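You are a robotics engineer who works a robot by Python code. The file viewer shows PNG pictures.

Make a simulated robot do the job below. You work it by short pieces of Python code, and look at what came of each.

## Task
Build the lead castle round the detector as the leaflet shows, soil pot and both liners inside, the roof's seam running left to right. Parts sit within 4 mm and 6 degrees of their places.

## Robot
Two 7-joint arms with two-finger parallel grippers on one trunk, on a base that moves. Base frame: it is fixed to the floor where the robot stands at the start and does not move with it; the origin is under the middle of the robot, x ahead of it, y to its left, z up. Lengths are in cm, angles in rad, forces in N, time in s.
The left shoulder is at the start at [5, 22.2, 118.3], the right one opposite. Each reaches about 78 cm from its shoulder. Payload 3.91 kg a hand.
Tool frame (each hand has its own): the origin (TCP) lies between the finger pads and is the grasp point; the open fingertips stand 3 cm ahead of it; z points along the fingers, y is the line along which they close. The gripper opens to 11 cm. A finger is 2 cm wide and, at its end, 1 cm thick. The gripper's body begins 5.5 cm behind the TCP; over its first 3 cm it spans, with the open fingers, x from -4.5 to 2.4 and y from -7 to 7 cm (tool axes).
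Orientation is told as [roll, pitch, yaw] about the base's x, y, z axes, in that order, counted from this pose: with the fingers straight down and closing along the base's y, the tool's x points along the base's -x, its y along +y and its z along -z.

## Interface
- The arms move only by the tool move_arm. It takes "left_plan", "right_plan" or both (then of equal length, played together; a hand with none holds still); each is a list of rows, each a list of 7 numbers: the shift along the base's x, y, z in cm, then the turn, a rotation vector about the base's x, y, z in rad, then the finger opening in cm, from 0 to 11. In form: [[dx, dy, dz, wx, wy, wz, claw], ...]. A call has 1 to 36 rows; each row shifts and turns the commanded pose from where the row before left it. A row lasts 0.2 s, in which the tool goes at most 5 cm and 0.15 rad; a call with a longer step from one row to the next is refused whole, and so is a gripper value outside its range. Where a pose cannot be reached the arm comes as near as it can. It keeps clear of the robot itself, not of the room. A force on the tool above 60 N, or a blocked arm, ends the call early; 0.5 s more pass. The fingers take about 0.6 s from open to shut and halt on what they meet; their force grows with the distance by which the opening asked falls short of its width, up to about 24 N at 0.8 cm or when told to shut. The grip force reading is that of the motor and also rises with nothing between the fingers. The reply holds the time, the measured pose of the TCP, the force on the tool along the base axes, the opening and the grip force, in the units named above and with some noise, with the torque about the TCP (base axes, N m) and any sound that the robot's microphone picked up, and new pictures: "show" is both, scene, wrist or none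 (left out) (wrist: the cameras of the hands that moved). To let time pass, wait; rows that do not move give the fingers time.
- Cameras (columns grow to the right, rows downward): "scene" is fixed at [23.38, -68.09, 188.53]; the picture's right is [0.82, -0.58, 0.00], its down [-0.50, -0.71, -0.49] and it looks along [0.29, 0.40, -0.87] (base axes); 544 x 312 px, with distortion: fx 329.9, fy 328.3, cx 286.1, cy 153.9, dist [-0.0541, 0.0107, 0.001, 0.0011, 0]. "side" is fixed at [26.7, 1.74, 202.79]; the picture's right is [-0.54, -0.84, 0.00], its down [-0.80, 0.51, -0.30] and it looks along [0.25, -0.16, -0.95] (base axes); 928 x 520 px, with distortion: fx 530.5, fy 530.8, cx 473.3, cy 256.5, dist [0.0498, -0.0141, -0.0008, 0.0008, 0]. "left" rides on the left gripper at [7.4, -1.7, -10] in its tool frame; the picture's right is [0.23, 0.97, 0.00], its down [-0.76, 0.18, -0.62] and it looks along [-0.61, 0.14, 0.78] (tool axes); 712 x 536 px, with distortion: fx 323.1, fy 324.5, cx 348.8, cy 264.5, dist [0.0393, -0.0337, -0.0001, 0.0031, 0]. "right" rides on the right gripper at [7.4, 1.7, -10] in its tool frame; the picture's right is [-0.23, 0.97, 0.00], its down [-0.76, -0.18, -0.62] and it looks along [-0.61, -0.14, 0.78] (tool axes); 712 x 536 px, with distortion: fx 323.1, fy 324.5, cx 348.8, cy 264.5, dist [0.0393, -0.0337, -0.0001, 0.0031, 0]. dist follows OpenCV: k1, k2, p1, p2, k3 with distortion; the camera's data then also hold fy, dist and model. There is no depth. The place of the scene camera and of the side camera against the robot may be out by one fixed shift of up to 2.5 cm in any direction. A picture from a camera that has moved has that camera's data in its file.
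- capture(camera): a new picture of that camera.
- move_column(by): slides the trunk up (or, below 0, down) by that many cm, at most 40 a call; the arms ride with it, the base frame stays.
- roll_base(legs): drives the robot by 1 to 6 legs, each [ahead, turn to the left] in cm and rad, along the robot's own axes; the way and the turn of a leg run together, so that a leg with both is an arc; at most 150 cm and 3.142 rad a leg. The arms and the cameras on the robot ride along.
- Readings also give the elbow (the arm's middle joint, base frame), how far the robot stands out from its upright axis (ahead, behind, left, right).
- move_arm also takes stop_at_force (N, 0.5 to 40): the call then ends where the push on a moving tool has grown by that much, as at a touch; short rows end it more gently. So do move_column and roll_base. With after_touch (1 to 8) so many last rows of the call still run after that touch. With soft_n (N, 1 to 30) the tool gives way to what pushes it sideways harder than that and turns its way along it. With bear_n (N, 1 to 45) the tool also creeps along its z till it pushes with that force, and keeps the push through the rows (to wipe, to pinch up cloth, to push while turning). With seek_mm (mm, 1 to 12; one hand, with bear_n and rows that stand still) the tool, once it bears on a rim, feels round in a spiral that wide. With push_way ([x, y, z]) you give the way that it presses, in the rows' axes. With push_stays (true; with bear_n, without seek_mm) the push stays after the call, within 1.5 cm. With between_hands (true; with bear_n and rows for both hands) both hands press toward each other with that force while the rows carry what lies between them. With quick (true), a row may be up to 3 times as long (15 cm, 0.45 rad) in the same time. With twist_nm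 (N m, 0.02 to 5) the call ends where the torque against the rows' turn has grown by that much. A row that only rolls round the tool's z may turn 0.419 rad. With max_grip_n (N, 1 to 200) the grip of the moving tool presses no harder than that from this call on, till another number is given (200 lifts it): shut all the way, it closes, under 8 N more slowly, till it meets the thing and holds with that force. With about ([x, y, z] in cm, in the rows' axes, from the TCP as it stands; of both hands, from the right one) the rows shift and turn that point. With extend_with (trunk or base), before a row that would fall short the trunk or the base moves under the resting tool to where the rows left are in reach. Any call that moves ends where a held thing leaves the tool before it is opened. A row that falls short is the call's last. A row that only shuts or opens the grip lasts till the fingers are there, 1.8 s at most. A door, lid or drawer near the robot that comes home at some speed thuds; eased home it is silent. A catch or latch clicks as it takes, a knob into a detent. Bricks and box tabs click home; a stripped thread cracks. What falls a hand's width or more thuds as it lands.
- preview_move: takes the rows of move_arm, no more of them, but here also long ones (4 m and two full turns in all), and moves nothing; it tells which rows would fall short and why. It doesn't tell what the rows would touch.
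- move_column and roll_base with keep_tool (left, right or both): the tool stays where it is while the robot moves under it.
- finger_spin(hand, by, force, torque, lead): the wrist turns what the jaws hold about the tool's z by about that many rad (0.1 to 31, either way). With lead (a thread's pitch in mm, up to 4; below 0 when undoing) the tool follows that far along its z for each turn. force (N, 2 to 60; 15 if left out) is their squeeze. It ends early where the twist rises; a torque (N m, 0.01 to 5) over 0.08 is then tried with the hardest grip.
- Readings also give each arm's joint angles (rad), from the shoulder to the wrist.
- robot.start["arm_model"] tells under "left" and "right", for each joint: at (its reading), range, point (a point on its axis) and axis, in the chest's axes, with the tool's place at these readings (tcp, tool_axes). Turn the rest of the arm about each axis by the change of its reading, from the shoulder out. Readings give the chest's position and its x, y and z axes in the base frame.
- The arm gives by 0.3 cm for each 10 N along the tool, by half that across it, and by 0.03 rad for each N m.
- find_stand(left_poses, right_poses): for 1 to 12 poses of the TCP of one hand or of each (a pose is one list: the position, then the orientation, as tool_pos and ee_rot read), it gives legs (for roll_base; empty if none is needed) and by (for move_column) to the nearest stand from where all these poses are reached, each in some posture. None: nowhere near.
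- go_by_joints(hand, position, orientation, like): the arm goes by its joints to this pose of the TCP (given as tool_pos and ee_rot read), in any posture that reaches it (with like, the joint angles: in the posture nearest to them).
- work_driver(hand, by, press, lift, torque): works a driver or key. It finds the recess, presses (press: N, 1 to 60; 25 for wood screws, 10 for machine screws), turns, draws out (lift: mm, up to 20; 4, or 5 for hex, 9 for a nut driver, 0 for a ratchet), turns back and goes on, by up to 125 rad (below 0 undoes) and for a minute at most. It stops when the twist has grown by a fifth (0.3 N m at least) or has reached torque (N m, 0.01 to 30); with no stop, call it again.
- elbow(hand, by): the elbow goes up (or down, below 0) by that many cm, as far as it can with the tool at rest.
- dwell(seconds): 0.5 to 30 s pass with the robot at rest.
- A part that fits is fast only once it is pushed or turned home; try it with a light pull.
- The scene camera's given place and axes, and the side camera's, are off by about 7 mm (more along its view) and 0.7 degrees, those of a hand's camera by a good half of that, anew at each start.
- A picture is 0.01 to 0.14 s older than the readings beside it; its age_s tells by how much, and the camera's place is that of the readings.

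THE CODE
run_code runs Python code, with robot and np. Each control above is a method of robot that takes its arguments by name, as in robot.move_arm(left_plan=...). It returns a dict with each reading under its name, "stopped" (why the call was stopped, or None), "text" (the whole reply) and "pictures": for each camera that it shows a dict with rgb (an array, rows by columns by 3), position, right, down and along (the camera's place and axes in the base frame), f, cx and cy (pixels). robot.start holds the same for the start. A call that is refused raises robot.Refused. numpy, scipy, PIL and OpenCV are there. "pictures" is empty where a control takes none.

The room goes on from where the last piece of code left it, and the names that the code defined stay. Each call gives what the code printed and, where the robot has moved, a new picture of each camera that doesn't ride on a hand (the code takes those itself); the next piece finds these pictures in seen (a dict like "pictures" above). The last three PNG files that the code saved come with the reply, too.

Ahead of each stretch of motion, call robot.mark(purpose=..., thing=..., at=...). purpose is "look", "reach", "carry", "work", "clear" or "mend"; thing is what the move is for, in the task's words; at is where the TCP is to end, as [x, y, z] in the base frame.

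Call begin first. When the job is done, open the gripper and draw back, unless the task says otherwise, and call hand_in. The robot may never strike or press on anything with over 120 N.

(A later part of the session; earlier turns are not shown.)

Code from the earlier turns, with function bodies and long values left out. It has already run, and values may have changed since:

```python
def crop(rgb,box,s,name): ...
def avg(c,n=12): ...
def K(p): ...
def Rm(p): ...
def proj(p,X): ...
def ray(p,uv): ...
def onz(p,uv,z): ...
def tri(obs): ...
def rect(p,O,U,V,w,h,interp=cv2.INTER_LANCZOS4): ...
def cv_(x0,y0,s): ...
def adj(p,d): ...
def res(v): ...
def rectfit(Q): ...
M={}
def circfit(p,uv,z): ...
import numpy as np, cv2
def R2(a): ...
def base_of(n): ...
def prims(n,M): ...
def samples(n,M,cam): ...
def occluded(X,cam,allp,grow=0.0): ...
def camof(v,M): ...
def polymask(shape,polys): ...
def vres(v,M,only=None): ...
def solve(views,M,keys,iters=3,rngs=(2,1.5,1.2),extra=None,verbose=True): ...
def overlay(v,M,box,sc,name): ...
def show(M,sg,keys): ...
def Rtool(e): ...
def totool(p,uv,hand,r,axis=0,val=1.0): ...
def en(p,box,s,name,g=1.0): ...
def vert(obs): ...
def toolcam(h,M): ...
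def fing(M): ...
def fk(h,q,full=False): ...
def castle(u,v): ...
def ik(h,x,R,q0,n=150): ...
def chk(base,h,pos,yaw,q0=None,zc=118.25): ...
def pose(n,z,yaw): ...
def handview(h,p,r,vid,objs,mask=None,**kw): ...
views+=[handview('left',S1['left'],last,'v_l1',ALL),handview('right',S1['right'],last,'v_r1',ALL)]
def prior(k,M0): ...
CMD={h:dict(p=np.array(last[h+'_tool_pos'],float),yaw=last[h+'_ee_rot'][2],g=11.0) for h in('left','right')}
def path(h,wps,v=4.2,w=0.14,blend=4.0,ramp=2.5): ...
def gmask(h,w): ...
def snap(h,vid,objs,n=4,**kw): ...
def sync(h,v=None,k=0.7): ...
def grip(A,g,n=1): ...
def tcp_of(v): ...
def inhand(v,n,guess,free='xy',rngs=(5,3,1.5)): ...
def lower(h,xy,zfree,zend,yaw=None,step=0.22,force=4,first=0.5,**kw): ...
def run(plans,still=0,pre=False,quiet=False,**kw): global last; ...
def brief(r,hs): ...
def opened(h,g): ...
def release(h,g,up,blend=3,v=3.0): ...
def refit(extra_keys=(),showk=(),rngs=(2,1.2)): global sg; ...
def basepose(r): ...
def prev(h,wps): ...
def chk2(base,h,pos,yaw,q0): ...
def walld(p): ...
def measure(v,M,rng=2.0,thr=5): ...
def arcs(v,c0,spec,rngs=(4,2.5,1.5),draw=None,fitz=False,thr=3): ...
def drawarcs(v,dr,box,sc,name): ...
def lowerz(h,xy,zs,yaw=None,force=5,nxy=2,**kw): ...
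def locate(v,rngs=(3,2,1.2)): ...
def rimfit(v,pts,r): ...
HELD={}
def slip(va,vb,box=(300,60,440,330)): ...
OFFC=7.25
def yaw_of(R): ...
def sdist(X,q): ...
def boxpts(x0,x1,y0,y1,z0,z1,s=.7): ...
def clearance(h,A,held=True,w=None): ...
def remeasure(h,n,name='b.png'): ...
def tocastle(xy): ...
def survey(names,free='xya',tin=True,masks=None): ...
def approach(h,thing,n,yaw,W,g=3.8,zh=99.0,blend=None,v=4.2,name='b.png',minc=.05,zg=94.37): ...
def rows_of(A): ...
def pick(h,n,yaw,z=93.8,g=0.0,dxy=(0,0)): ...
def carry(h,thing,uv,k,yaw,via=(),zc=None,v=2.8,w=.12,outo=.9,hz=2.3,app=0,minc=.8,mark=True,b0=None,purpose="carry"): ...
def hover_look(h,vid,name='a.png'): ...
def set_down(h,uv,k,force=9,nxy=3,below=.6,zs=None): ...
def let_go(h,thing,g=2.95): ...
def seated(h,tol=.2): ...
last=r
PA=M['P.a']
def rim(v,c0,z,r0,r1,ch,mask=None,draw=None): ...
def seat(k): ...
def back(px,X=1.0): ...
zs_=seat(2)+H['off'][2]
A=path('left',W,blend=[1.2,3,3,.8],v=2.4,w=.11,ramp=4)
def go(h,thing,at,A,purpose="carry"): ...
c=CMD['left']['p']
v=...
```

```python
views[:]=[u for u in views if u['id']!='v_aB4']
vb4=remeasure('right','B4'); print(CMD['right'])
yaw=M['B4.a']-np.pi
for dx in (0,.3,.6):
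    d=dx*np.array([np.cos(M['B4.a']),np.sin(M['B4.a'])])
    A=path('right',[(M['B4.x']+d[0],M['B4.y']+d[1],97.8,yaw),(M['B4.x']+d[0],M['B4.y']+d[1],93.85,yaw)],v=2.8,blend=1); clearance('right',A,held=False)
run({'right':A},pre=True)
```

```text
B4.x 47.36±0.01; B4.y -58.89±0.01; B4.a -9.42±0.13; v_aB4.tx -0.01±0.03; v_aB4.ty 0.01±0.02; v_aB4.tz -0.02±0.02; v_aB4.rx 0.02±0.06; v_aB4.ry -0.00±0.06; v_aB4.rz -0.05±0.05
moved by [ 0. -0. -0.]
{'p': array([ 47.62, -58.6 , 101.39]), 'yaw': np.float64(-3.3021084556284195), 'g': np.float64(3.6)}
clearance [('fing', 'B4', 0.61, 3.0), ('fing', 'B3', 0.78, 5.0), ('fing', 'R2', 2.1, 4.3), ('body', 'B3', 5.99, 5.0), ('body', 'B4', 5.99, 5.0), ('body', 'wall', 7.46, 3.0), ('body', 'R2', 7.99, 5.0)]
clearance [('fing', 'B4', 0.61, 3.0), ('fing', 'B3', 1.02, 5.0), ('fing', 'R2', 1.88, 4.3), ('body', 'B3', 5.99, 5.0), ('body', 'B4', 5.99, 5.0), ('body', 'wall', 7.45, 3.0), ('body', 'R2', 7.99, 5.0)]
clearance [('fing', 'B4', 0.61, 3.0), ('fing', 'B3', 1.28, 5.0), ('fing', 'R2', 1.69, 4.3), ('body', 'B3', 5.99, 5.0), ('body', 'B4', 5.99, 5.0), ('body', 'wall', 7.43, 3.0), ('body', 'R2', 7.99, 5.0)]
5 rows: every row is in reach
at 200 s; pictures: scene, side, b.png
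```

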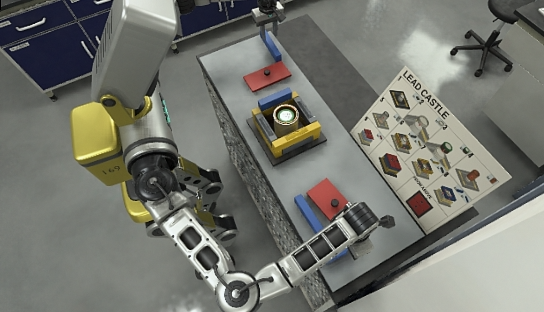

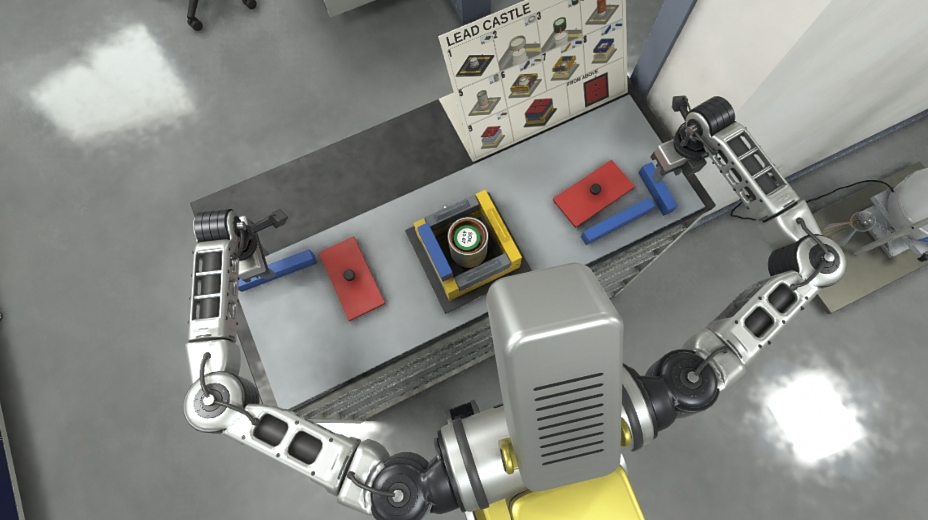

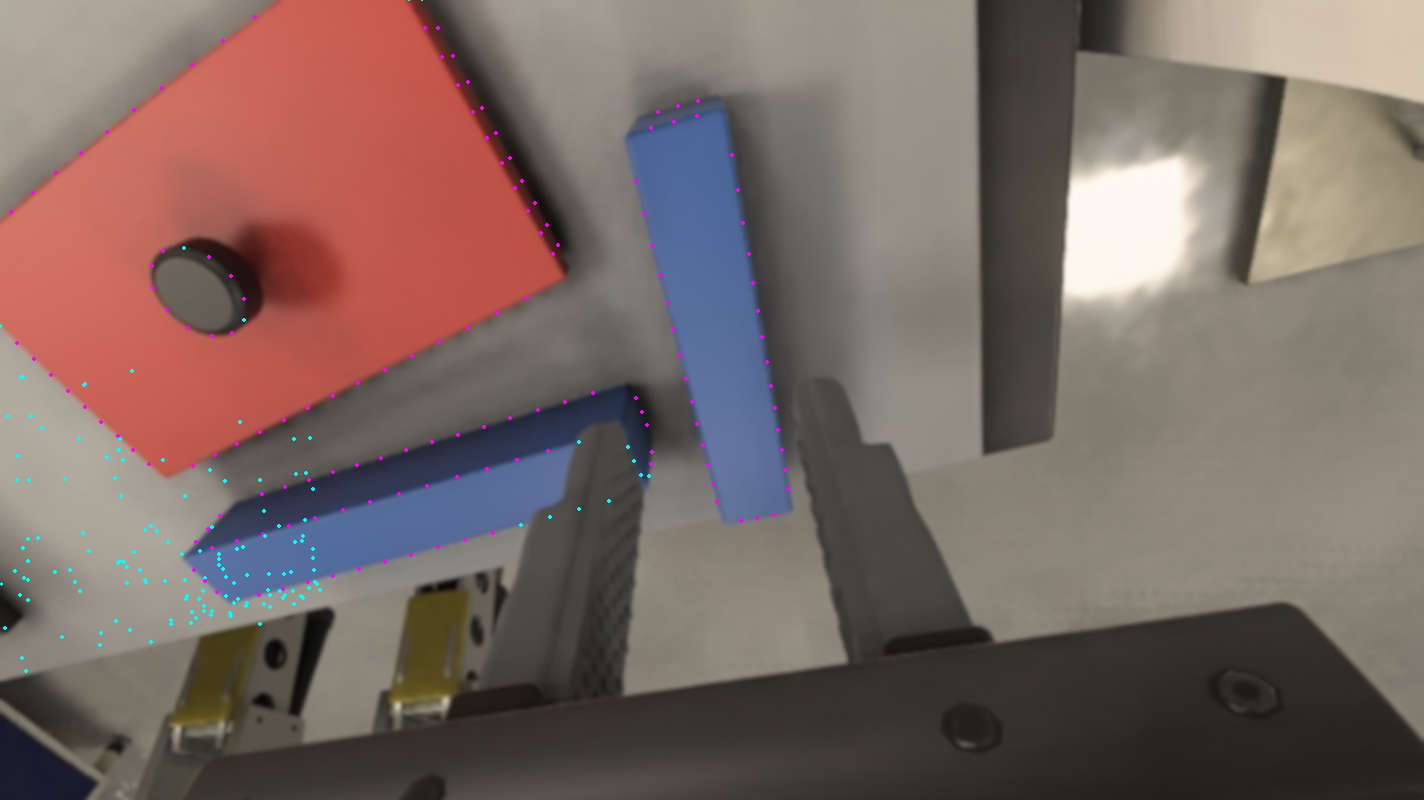

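```python
robot.mark(purpose="reach",thing="short blue brick",at=[M['B4.x'],M['B4.y'],93.85])
vg=pick('right','B4',yaw,z=93.85)
H=HELD['right']; zs_=seat(2)+H['off'][2]; hv=castle(0,-OFFC-.5); ap=castle(-1,-OFFC-6.5)
W=[(None,None,99.0),(52.5,-40,100.3),(ap[0],ap[1],zs_+2.4,PA-np.pi),(hv[0],hv[1],zs_+2.7,PA-np.pi),(hv[0],hv[1],zs_+2.0,PA-np.pi)]
A=path('right',W,blend=[1.2,5,3,.8],v=2.5,w=.11,ramp=4); c=clearance('right',A[2:]); t=run({'right':A},pre=True)
assert c>.6 and 'every row' in t
v=go('right','short blue brick',[*castle(0,-OFFC),zs_],A)
```

```text
clearance [('fing', 'B4', 0.61, 3.0), ('fing', 'B3', 0.78, 5.0), ('fing', 'R2', 2.1, 4.3), ('body', 'B3', 5.99, 5.0), ('body', 'B4', 5.99, 5.0), ('body', 'wall', 7.46, 3.0), ('body', 'R2', 7.99, 5.0)]
right pos [47.4, -58.93, 93.5] err [ 0.04 -0.04 -0.35] rot [0.002, 0.01, 2.981] F [-0.7, -3.2, 1.4] T [0.02, -0.01, 0.01] w 2.43 gf 24.0 
   q [1.304, 1.271, -1.407, 1.475, -1.642, 1.463, 0.134] elb [18.43, -56.18, 115.7]
   t 201.9 chest [14.9, -3.8, 118.18] []
[('v_gB4638', 70, 0.36)]
view offset [-0.09 -0.02  0.06] [0.02 0.04 0.  ]
offset in tool [-0.    0.02  3.62]
clearance [('fing', 'tin@c', 1.39, 19.0), ('fing', 'B3', 1.44, 0.0), ('part', 'Y4@c', 1.46, 19.0), ('fing', 'cu@c', 2.0, 19.0), ('part', 'B3', 2.01, 1.4), ('fing', 'Y4@c', 2.11, 19.0), ('part', 'G3@c', 2.28, 19.0)]
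21 rows: every row is in reach
right pos [57.54, -22.85, 104.18] err [ 0.16 -0.1   0.24] rot [-0.001, 0.008, 3.029] F [-1.2, -0.4, -11.3] T [0.02, 0.02, 0.01] w 2.43 gf 24.3 
   q [1.548, 0.475, -1.379, 1.637, -1.585, 1.747, 1.042] elb [38.78, -44.4, 118.11]
   t 206.6 chest [15.02, -3.75, 118.11] []
[('v_hB4644', 149, 0.33)]
view offset [ 0.03 -0.01 -0.02] [ 0.05 -0.04 -0.02]
tcp [ 57.47 -22.8  104.14] part in castle frame [ 0.13 -7.79  9.24] yaw rel -0.04 tilt [0.01 0.  ]
at 207 s; pictures: scene, side, a.png, b.png
```

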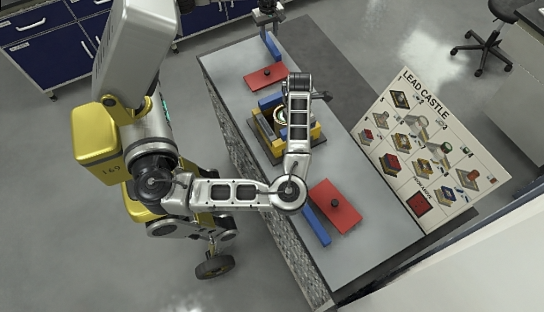

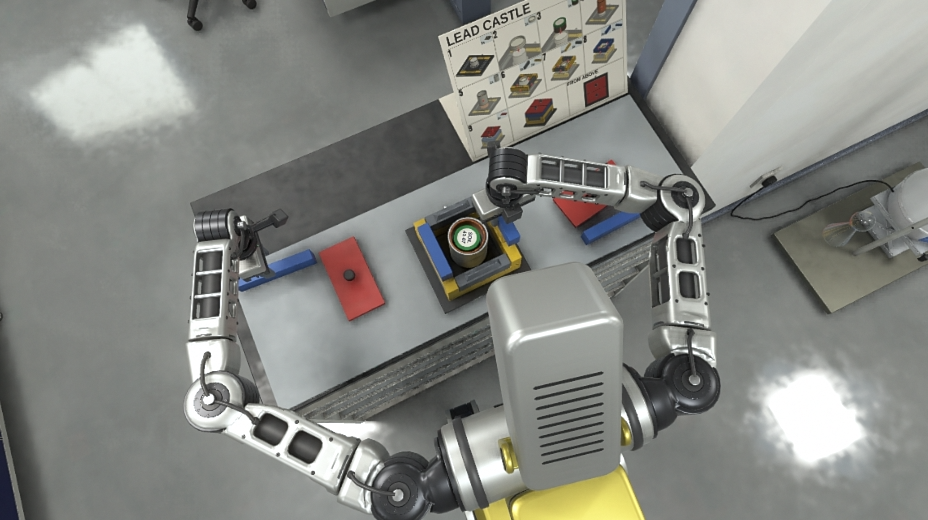

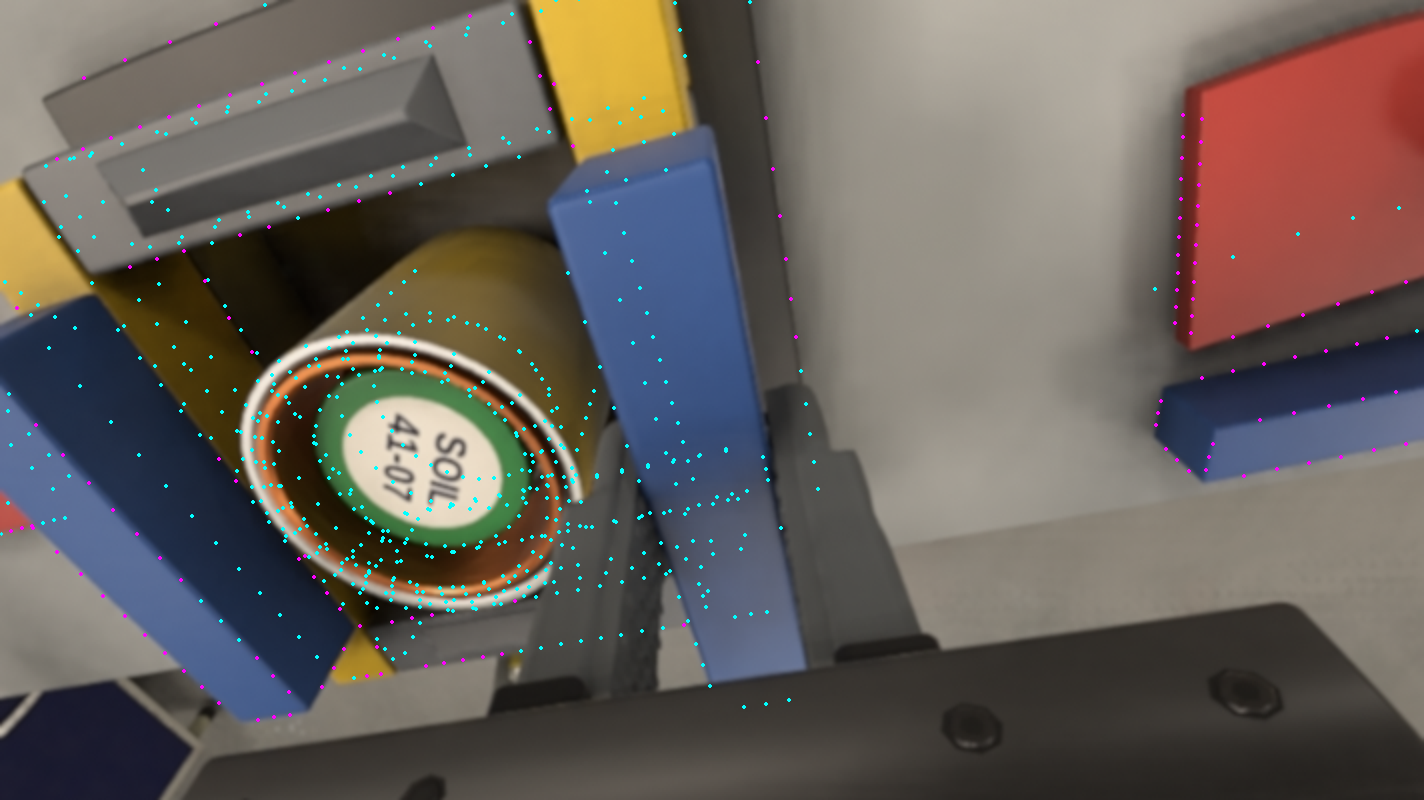

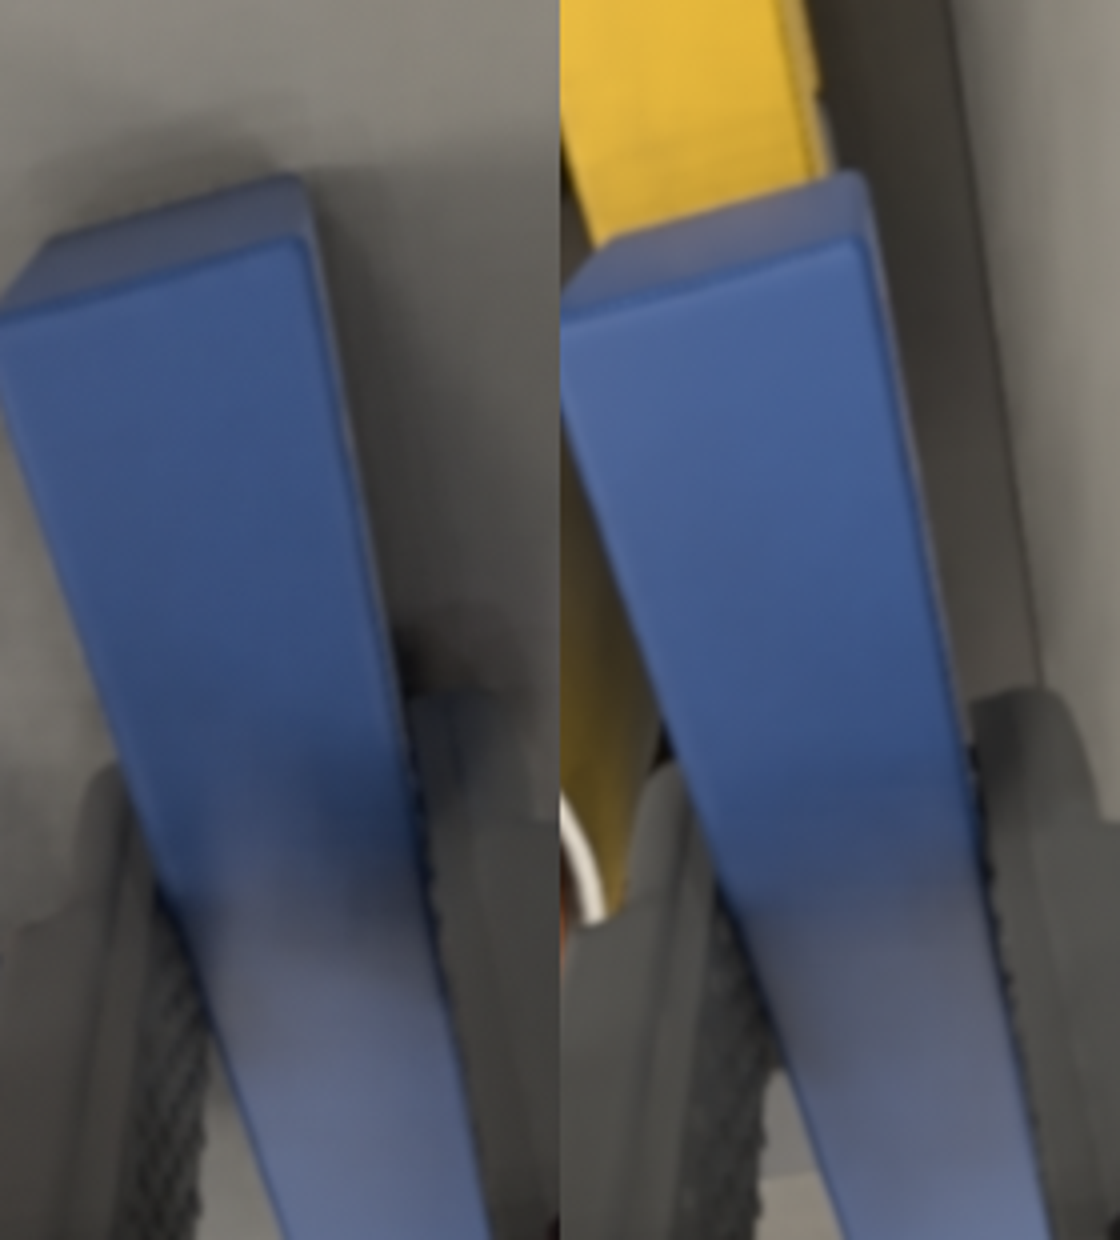

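```python
v=set_down('right',(0,-OFFC),2,force=9); print(last['stopped'], last['right_ft_force'])
```

```text
right pos [57.45, -22.25, 102.02] err [ 0.02 -0.    0.  ] rot [-0.002, 0.011, 3.031] F [1.2, -0.8, -6.7] T [-0.01, -0.02, -0.04] w 2.43 gf 24.0 
   q [1.515, 0.468, -1.401, 1.648, -1.621, 1.712, 1.056] elb [38.84, -43.86, 116.95]
   t 208.9 chest [15.03, -3.75, 118.1] []
   stopped: stopped in row 9 (right hand): the force on t of 9
[('v_sB4654', 128, 0.36)]
view offset [-0.01 -0.02 -0.02] [ 0.07 -0.02 -0.02]
tcp [ 57.44 -22.28 102.06] part in castle frame [ 0.06 -7.27  7.16] yaw rel -0.07 tilt [ 0.01 -0.  ]
height over seat 0.12
stopped in row 9 (right hand): the force on the tool changed by as much as was asked; the commanded pose now lies on the row's line, as far along as the tool got [1.2, -0.8, -6.7]
at 209 s; pictures: scene, side, a.png
```

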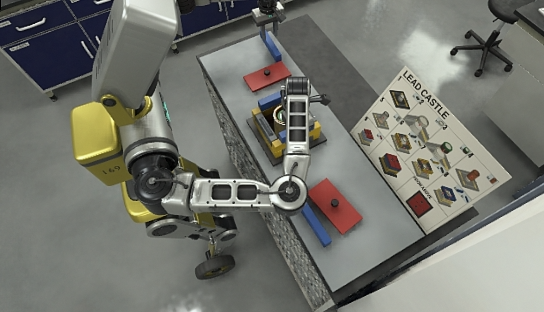

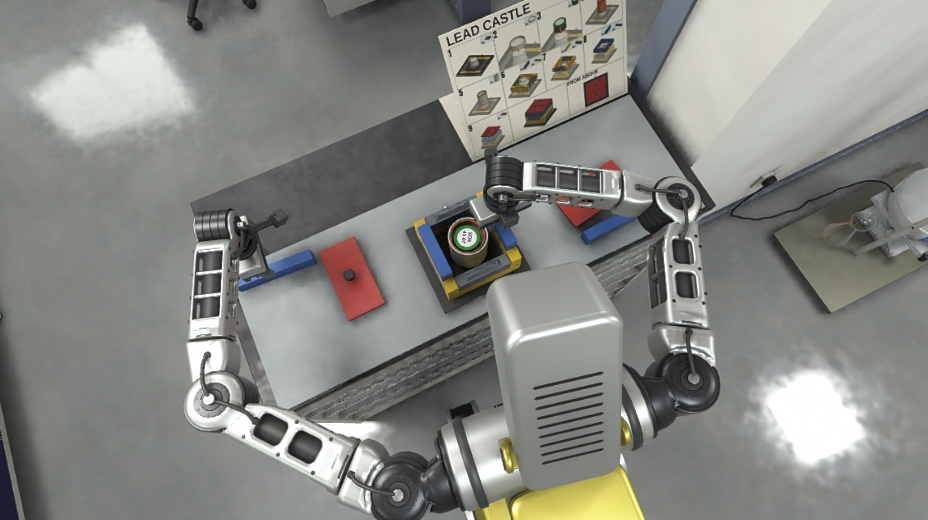

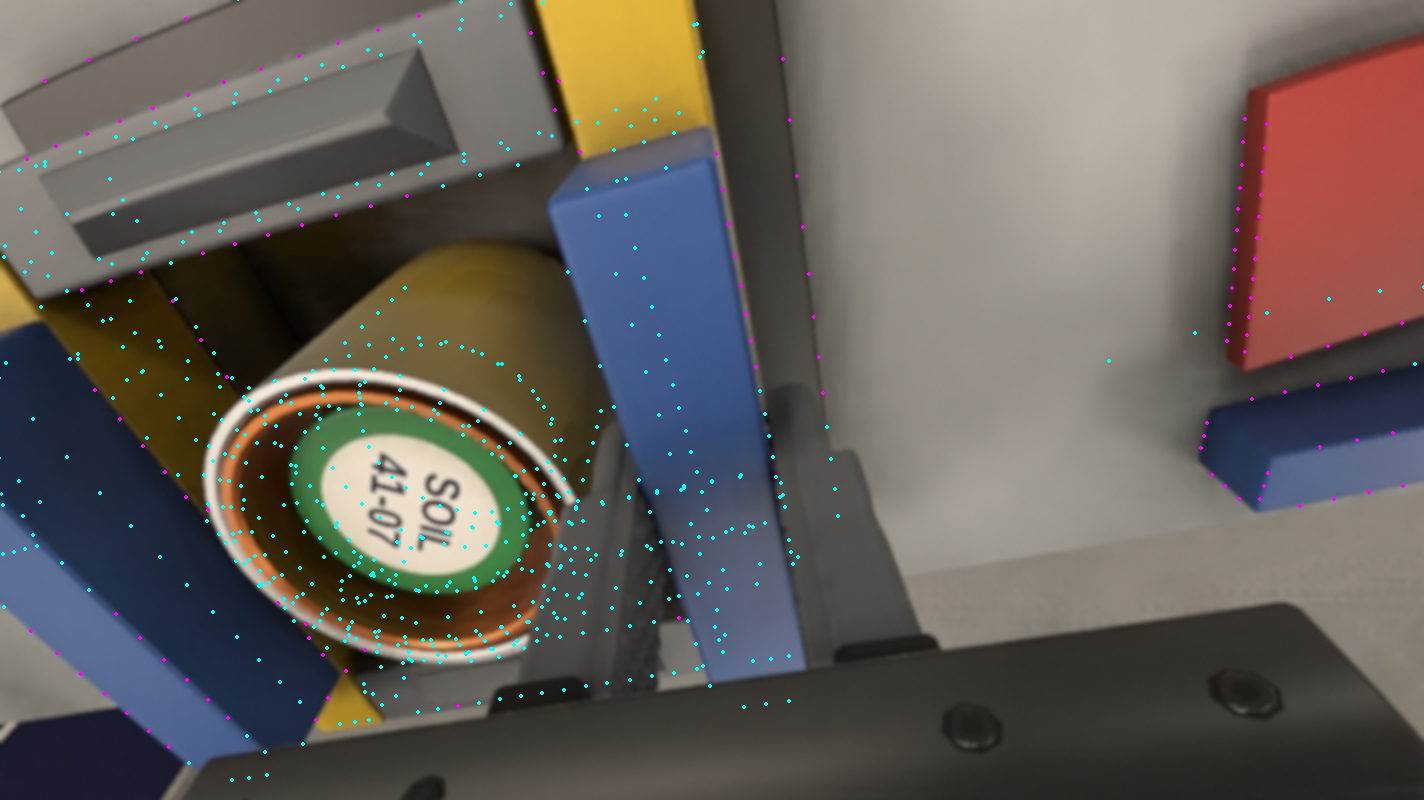

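```python
seated('right'); out=let_go('right','short blue brick',g=2.95); M['B4@c.z']+=.08
c=CMD['right']['p']
v=approach('right','long blue brick','B3',M['B3.a']-np.pi,[(c[0],c[1],c[2]+4.3),(51,-37,103,-2.2)],g=3.7,zh=99.0,blend=[1.2,6],zg=93.8,minc=.05)
us,uc,M2=survey(['B2@c','B4@c'])
```

```text
opened to 2.92 F [-1.0, -0.2, -0.8]
clearance [('fing', 'B4@c', 0.07, 1.4), ('fing', 'tin@c', 0.62, 0.0), ('fing', 'Y4@c', 0.95, 0.0), ('fing', 'cu@c', 1.23, 0.0), ('fing', 'pot@c', 2.13, 0.0), ('fing', 'B3', 2.72, 15.0), ('fing', 'dish@c', 2.76, 0.0)]
15 rows: every row is in reach
right pos [45.79, -46.53, 98.81] err [-0.09  0.05 -0.19] rot [0.002, 0.009, -1.648] F [0.7, 0.7, -0.5] T [-0.02, 0.0, -0.01] w 3.76 gf 0.1 
   q [1.396, 1.283, -1.395, 1.918, -1.607, 1.59, -1.091] elb [18.68, -55.93, 116.91]
   t 213.3 chest [14.91, -3.67, 118.63] []
B3.x 45.88±0.01; B3.y -46.60±0.01; B3.a 85.56±0.07; v_aB3.tx -0.05±0.02; v_aB3.ty -0.04±0.03; v_aB3.tz 0.01±0.02; v_aB3.rx -0.02±0.06; v_aB3.ry -0.00±0.07; v_aB3.rz -0.03±0.06
moved by [-0.   -0.02  0.  ]
[('s_a', 48, 0.18), ('s_b', 97, 0.08)]
B2@c off its place [-0.05  0.01] dz 0.0 yaw 0.06 ± 0.08 0.04
B4@c off its place [ 0.04 -0.01] dz 0.0 yaw -0.06 ± 0.09 0.04
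grey liner off the axis [-0.03 -0.19] r 3.94
pot off the axis [ 0.14 -0.03]
at 213 s; pictures: scene, side, b.png
```

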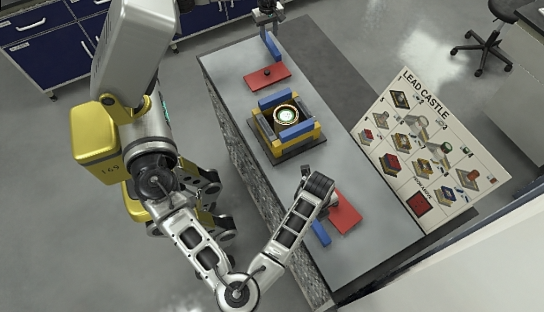

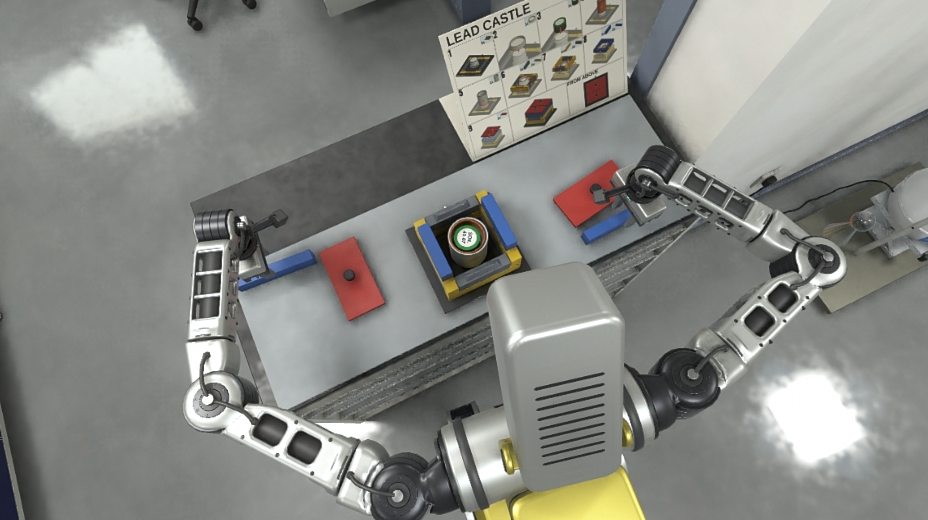

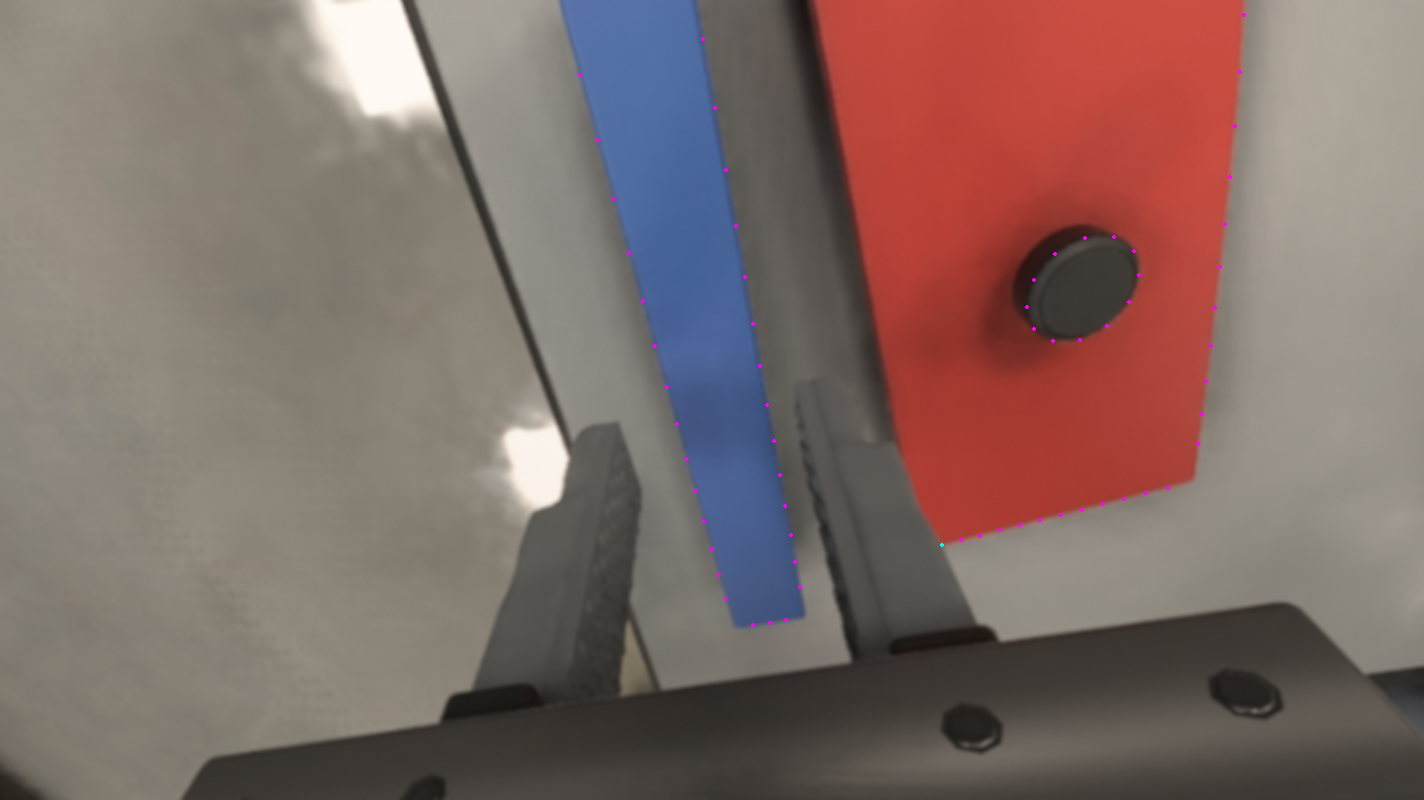

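```python
yaw=M['B3.a']-np.pi
vg=pick('right','B3',yaw,z=93.8)
H=HELD['right']; zs_=seat(2)+H['off'][2]; hv=castle(-OFFC-.9,0); ap=castle(-OFFC-3,-9); yy=PA-np.pi/2
W=[(None,None,98.2),(46.3,-36,100.3),(ap[0],ap[1],zs_+2.7,yy),(hv[0],hv[1],zs_+2.8,yy),(hv[0],hv[1],zs_+2.2,yy)]
A=path('right',W,blend=[1.5,4,3,.8],v=2.2,w=.11,ramp=4); c=clearance('right',A[2:]); t=run({'right':A},pre=True)
assert c>.6 and 'every row' in t
v=go('right','long blue brick',[*castle(-OFFC,0),zs_],A)
```

```text
clearance [('fing', 'B3', 0.66, 2.1), ('fing', 'R2', 1.41, 3.4), ('body', 'B3', 5.94, 4.0), ('body', 'R2', 5.95, 4.0)]
right pos [45.91, -46.76, 93.84] err [ 0.03 -0.16  0.04] rot [0.001, 0.009, -1.649] F [0.4, 0.5, 0.5] T [-0.05, 0.13, 0.04] w 2.43 gf 24.2 
   q [1.299, 1.269, -1.438, 1.892, -1.681, 1.47, -1.096] elb [18.75, -56.02, 116.01]
   t 215.3 chest [14.92, -3.67, 118.63] []
[('v_gB3670', 23, 0.22)]
view offset [-0.    0.05 -0.01] [ 0.01 -0.01  0.  ]
offset in tool [ 0.04 -0.01  3.93]
clearance [('part', 'Y4@c', 0.33, 9.1), ('part', 'G3@c', 0.99, 10.1), ('part', 'B2@c', 1.06, 19.0), ('part', 'B4@c', 1.06, 19.0), ('fing', 'B4@c', 1.26, 14.9), ('fing', 'tin@c', 2.09, 19.0), ('part', 'R2', 2.11, 0.0)]
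21 rows: every row is in reach
Traceback (most recent call last):
  File "code100", line 6, in <module>
    assert c>.6 and 'every row' in t
           ^^^^^^^^^^^^^^^^^^^^^^^^^
AssertionError
at 215 s; pictures: scene, side
```

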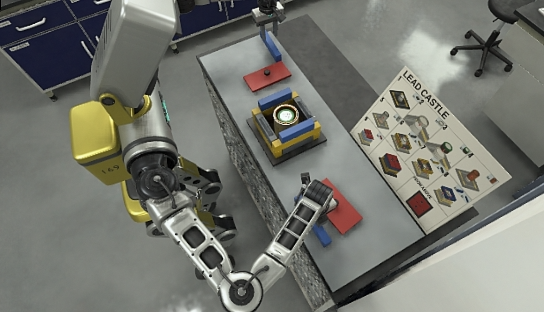

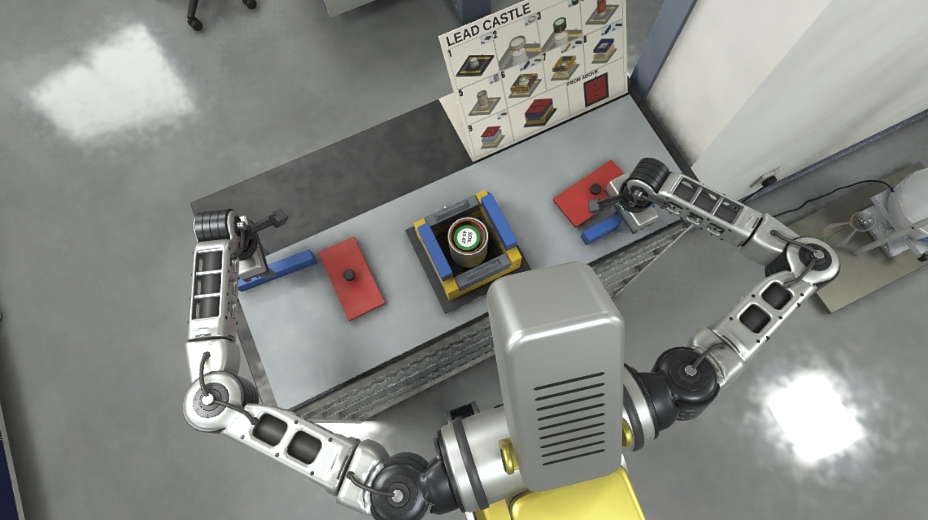

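```python
ap=castle(-OFFC-2.6,-6)
W=[(None,None,98.6),(45.9,-33,zs_+2.0,yy+.02),(ap[0],ap[1],zs_+2.8,yy),(hv[0],hv[1],zs_+2.8,yy),(hv[0],hv[1],zs_+2.2,yy)]
A=path('right',W,blend=[1.8,4,3,.8],v=2.2,w=.11,ramp=4); c=clearance('right',A[2:]); t=run({'right':A},pre=True)
assert c>.9 and 'every row' in t
v=go('right','long blue brick',[*castle(-OFFC,0),zs_],A)
```

```text
clearance [('part', 'B2@c', 1.06, 20.0), ('part', 'B4@c', 1.06, 20.0), ('fing', 'B4@c', 1.42, 15.7), ('part', 'G3@c', 1.66, 20.0), ('fing', 'tin@c', 2.09, 20.0), ('part', 'R2', 2.11, 0.0), ('fing', 'R2', 2.23, 0.0)]
22 rows: every row is in reach
right pos [50.27, -14.32, 104.63] err [ 0.13 -0.18  0.18] rot [-0.002, 0.013, -1.681] F [-0.5, 0.1, -15.0] T [-0.03, -0.01, 0.0] w 2.43 gf 24.0 
   q [1.571, 0.353, -1.395, 1.881, -1.513, 1.726, -0.157] elb [40.82, -41.4, 118.93]
   t 220.7 chest [14.96, -3.76, 118.4] []
[('v_hB3676', 44, 0.43)]
view offset [-0.05  0.04  0.04] [ 0.02  0.02 -0.  ]
tcp [ 50.23 -14.27 104.7 ] part in castle frame [-8.04 -0.01  9.49] yaw rel 0.26 tilt [0.   0.02]
at 221 s; pictures: scene, side, a.png, b.png
```

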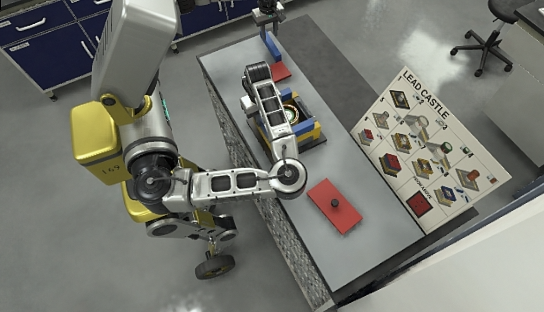

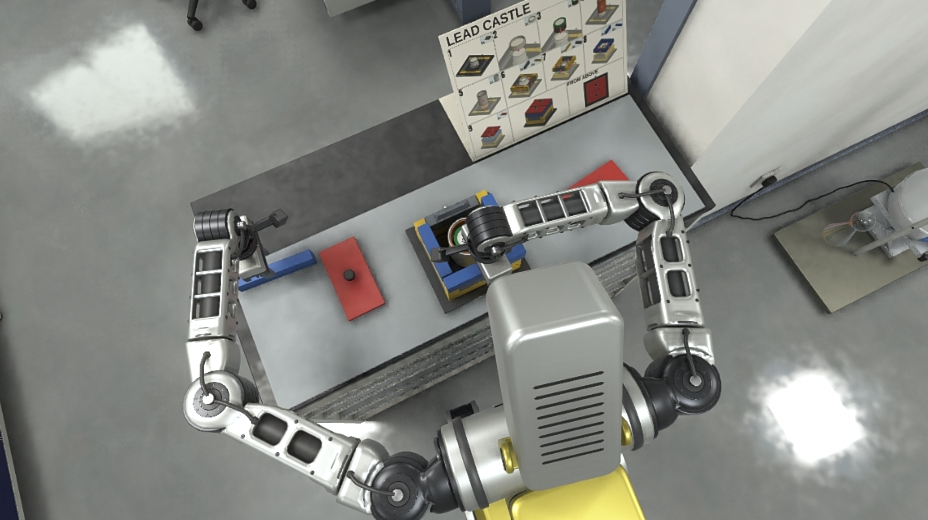

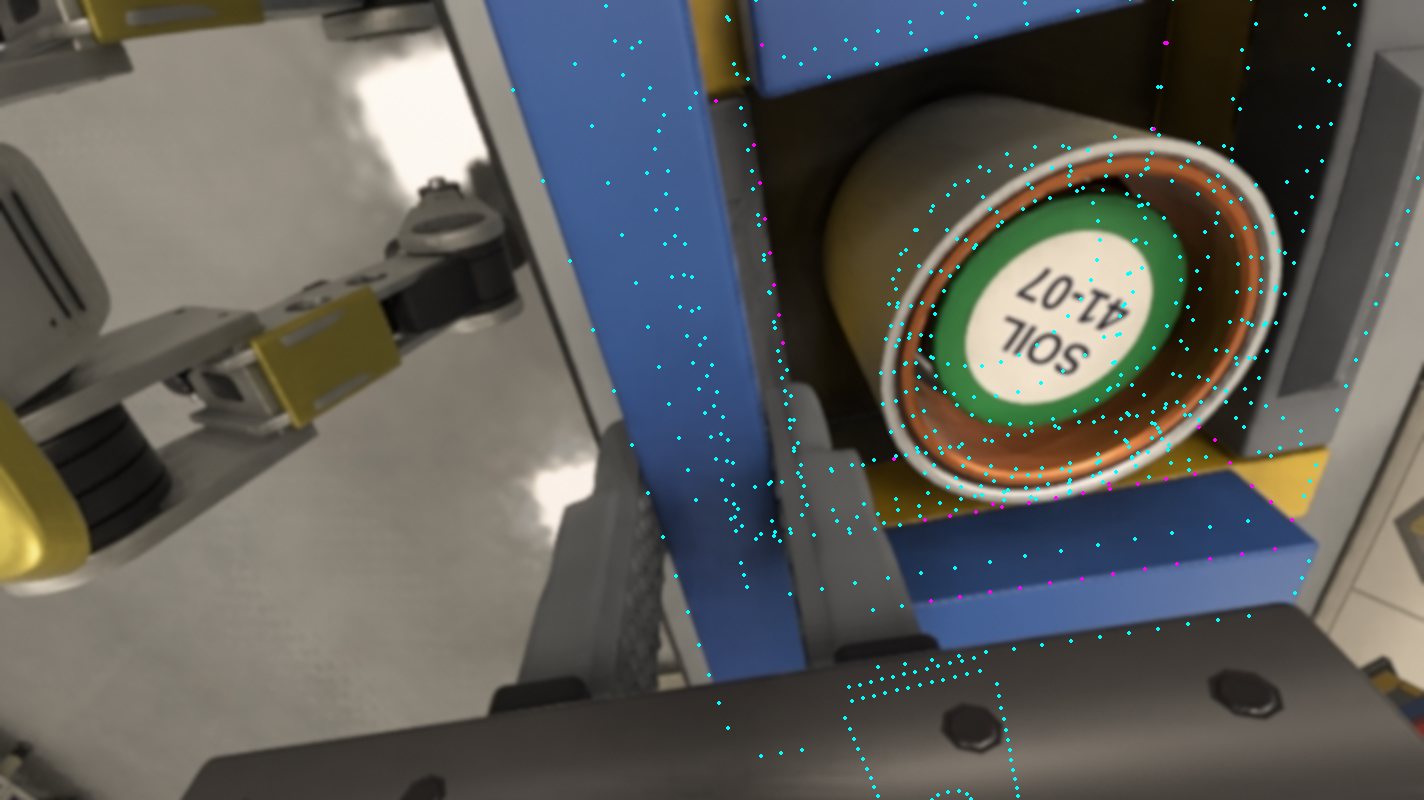

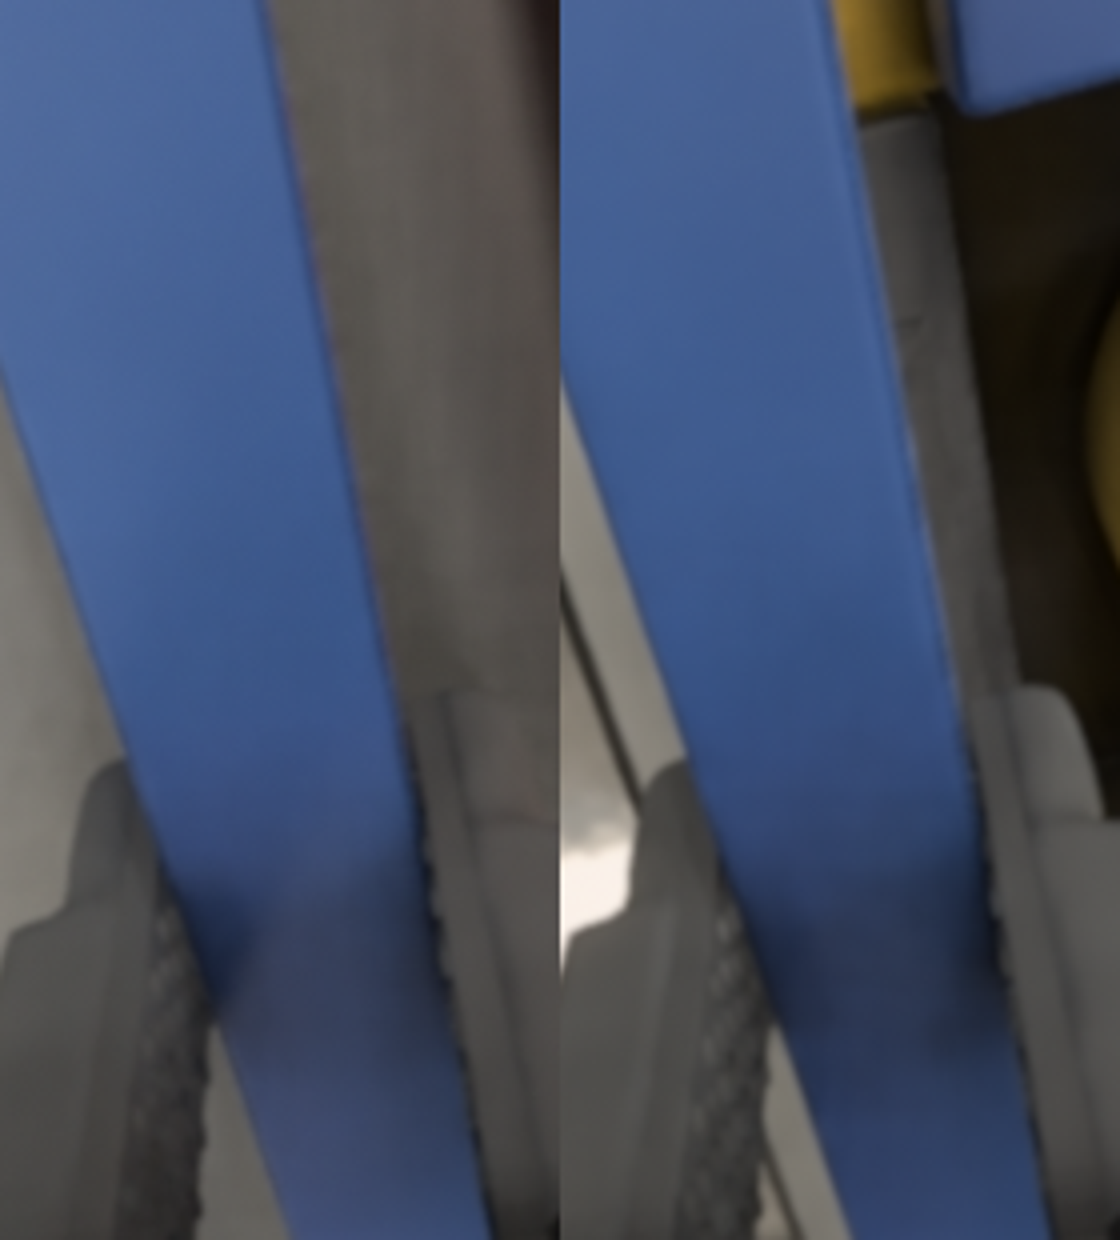

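```python
v=set_down('right',(-OFFC-.02,0),2,force=12); print(last['stopped'], last['right_ft_force'])
```

```text
right pos [50.98, -14.17, 102.25] err [-0.03  0.11  0.  ] rot [0.0, 0.008, -1.687] F [0.4, -3.0, -13.2] T [-0.08, 0.01, 0.01] w 2.43 gf 23.9 
   q [1.534, 0.346, -1.433, 1.855, -1.569, 1.695, -0.173] elb [41.22, -41.0, 117.74]
   t 223.2 chest [14.95, -3.78, 118.39] []
   stopped: stopped in row 10 (right hand): the force on  of 10
[('v_sB3686', 46, 0.32)]
view offset [-0.01  0.03 -0.03] [0.03 0.01 0.03]
tcp [ 50.98 -14.16 102.3 ] part in castle frame [-7.32  0.15  7.09] yaw rel -0.26 tilt [0.   0.01]
height over seat 0.05
stopped in row 10 (right hand): the force on the tool changed by as much as was asked; the commanded pose now lies on the row's line, as far along as the tool got [0.4, -3.0, -13.2]
at 223 s; pictures: scene, side, a.png
```

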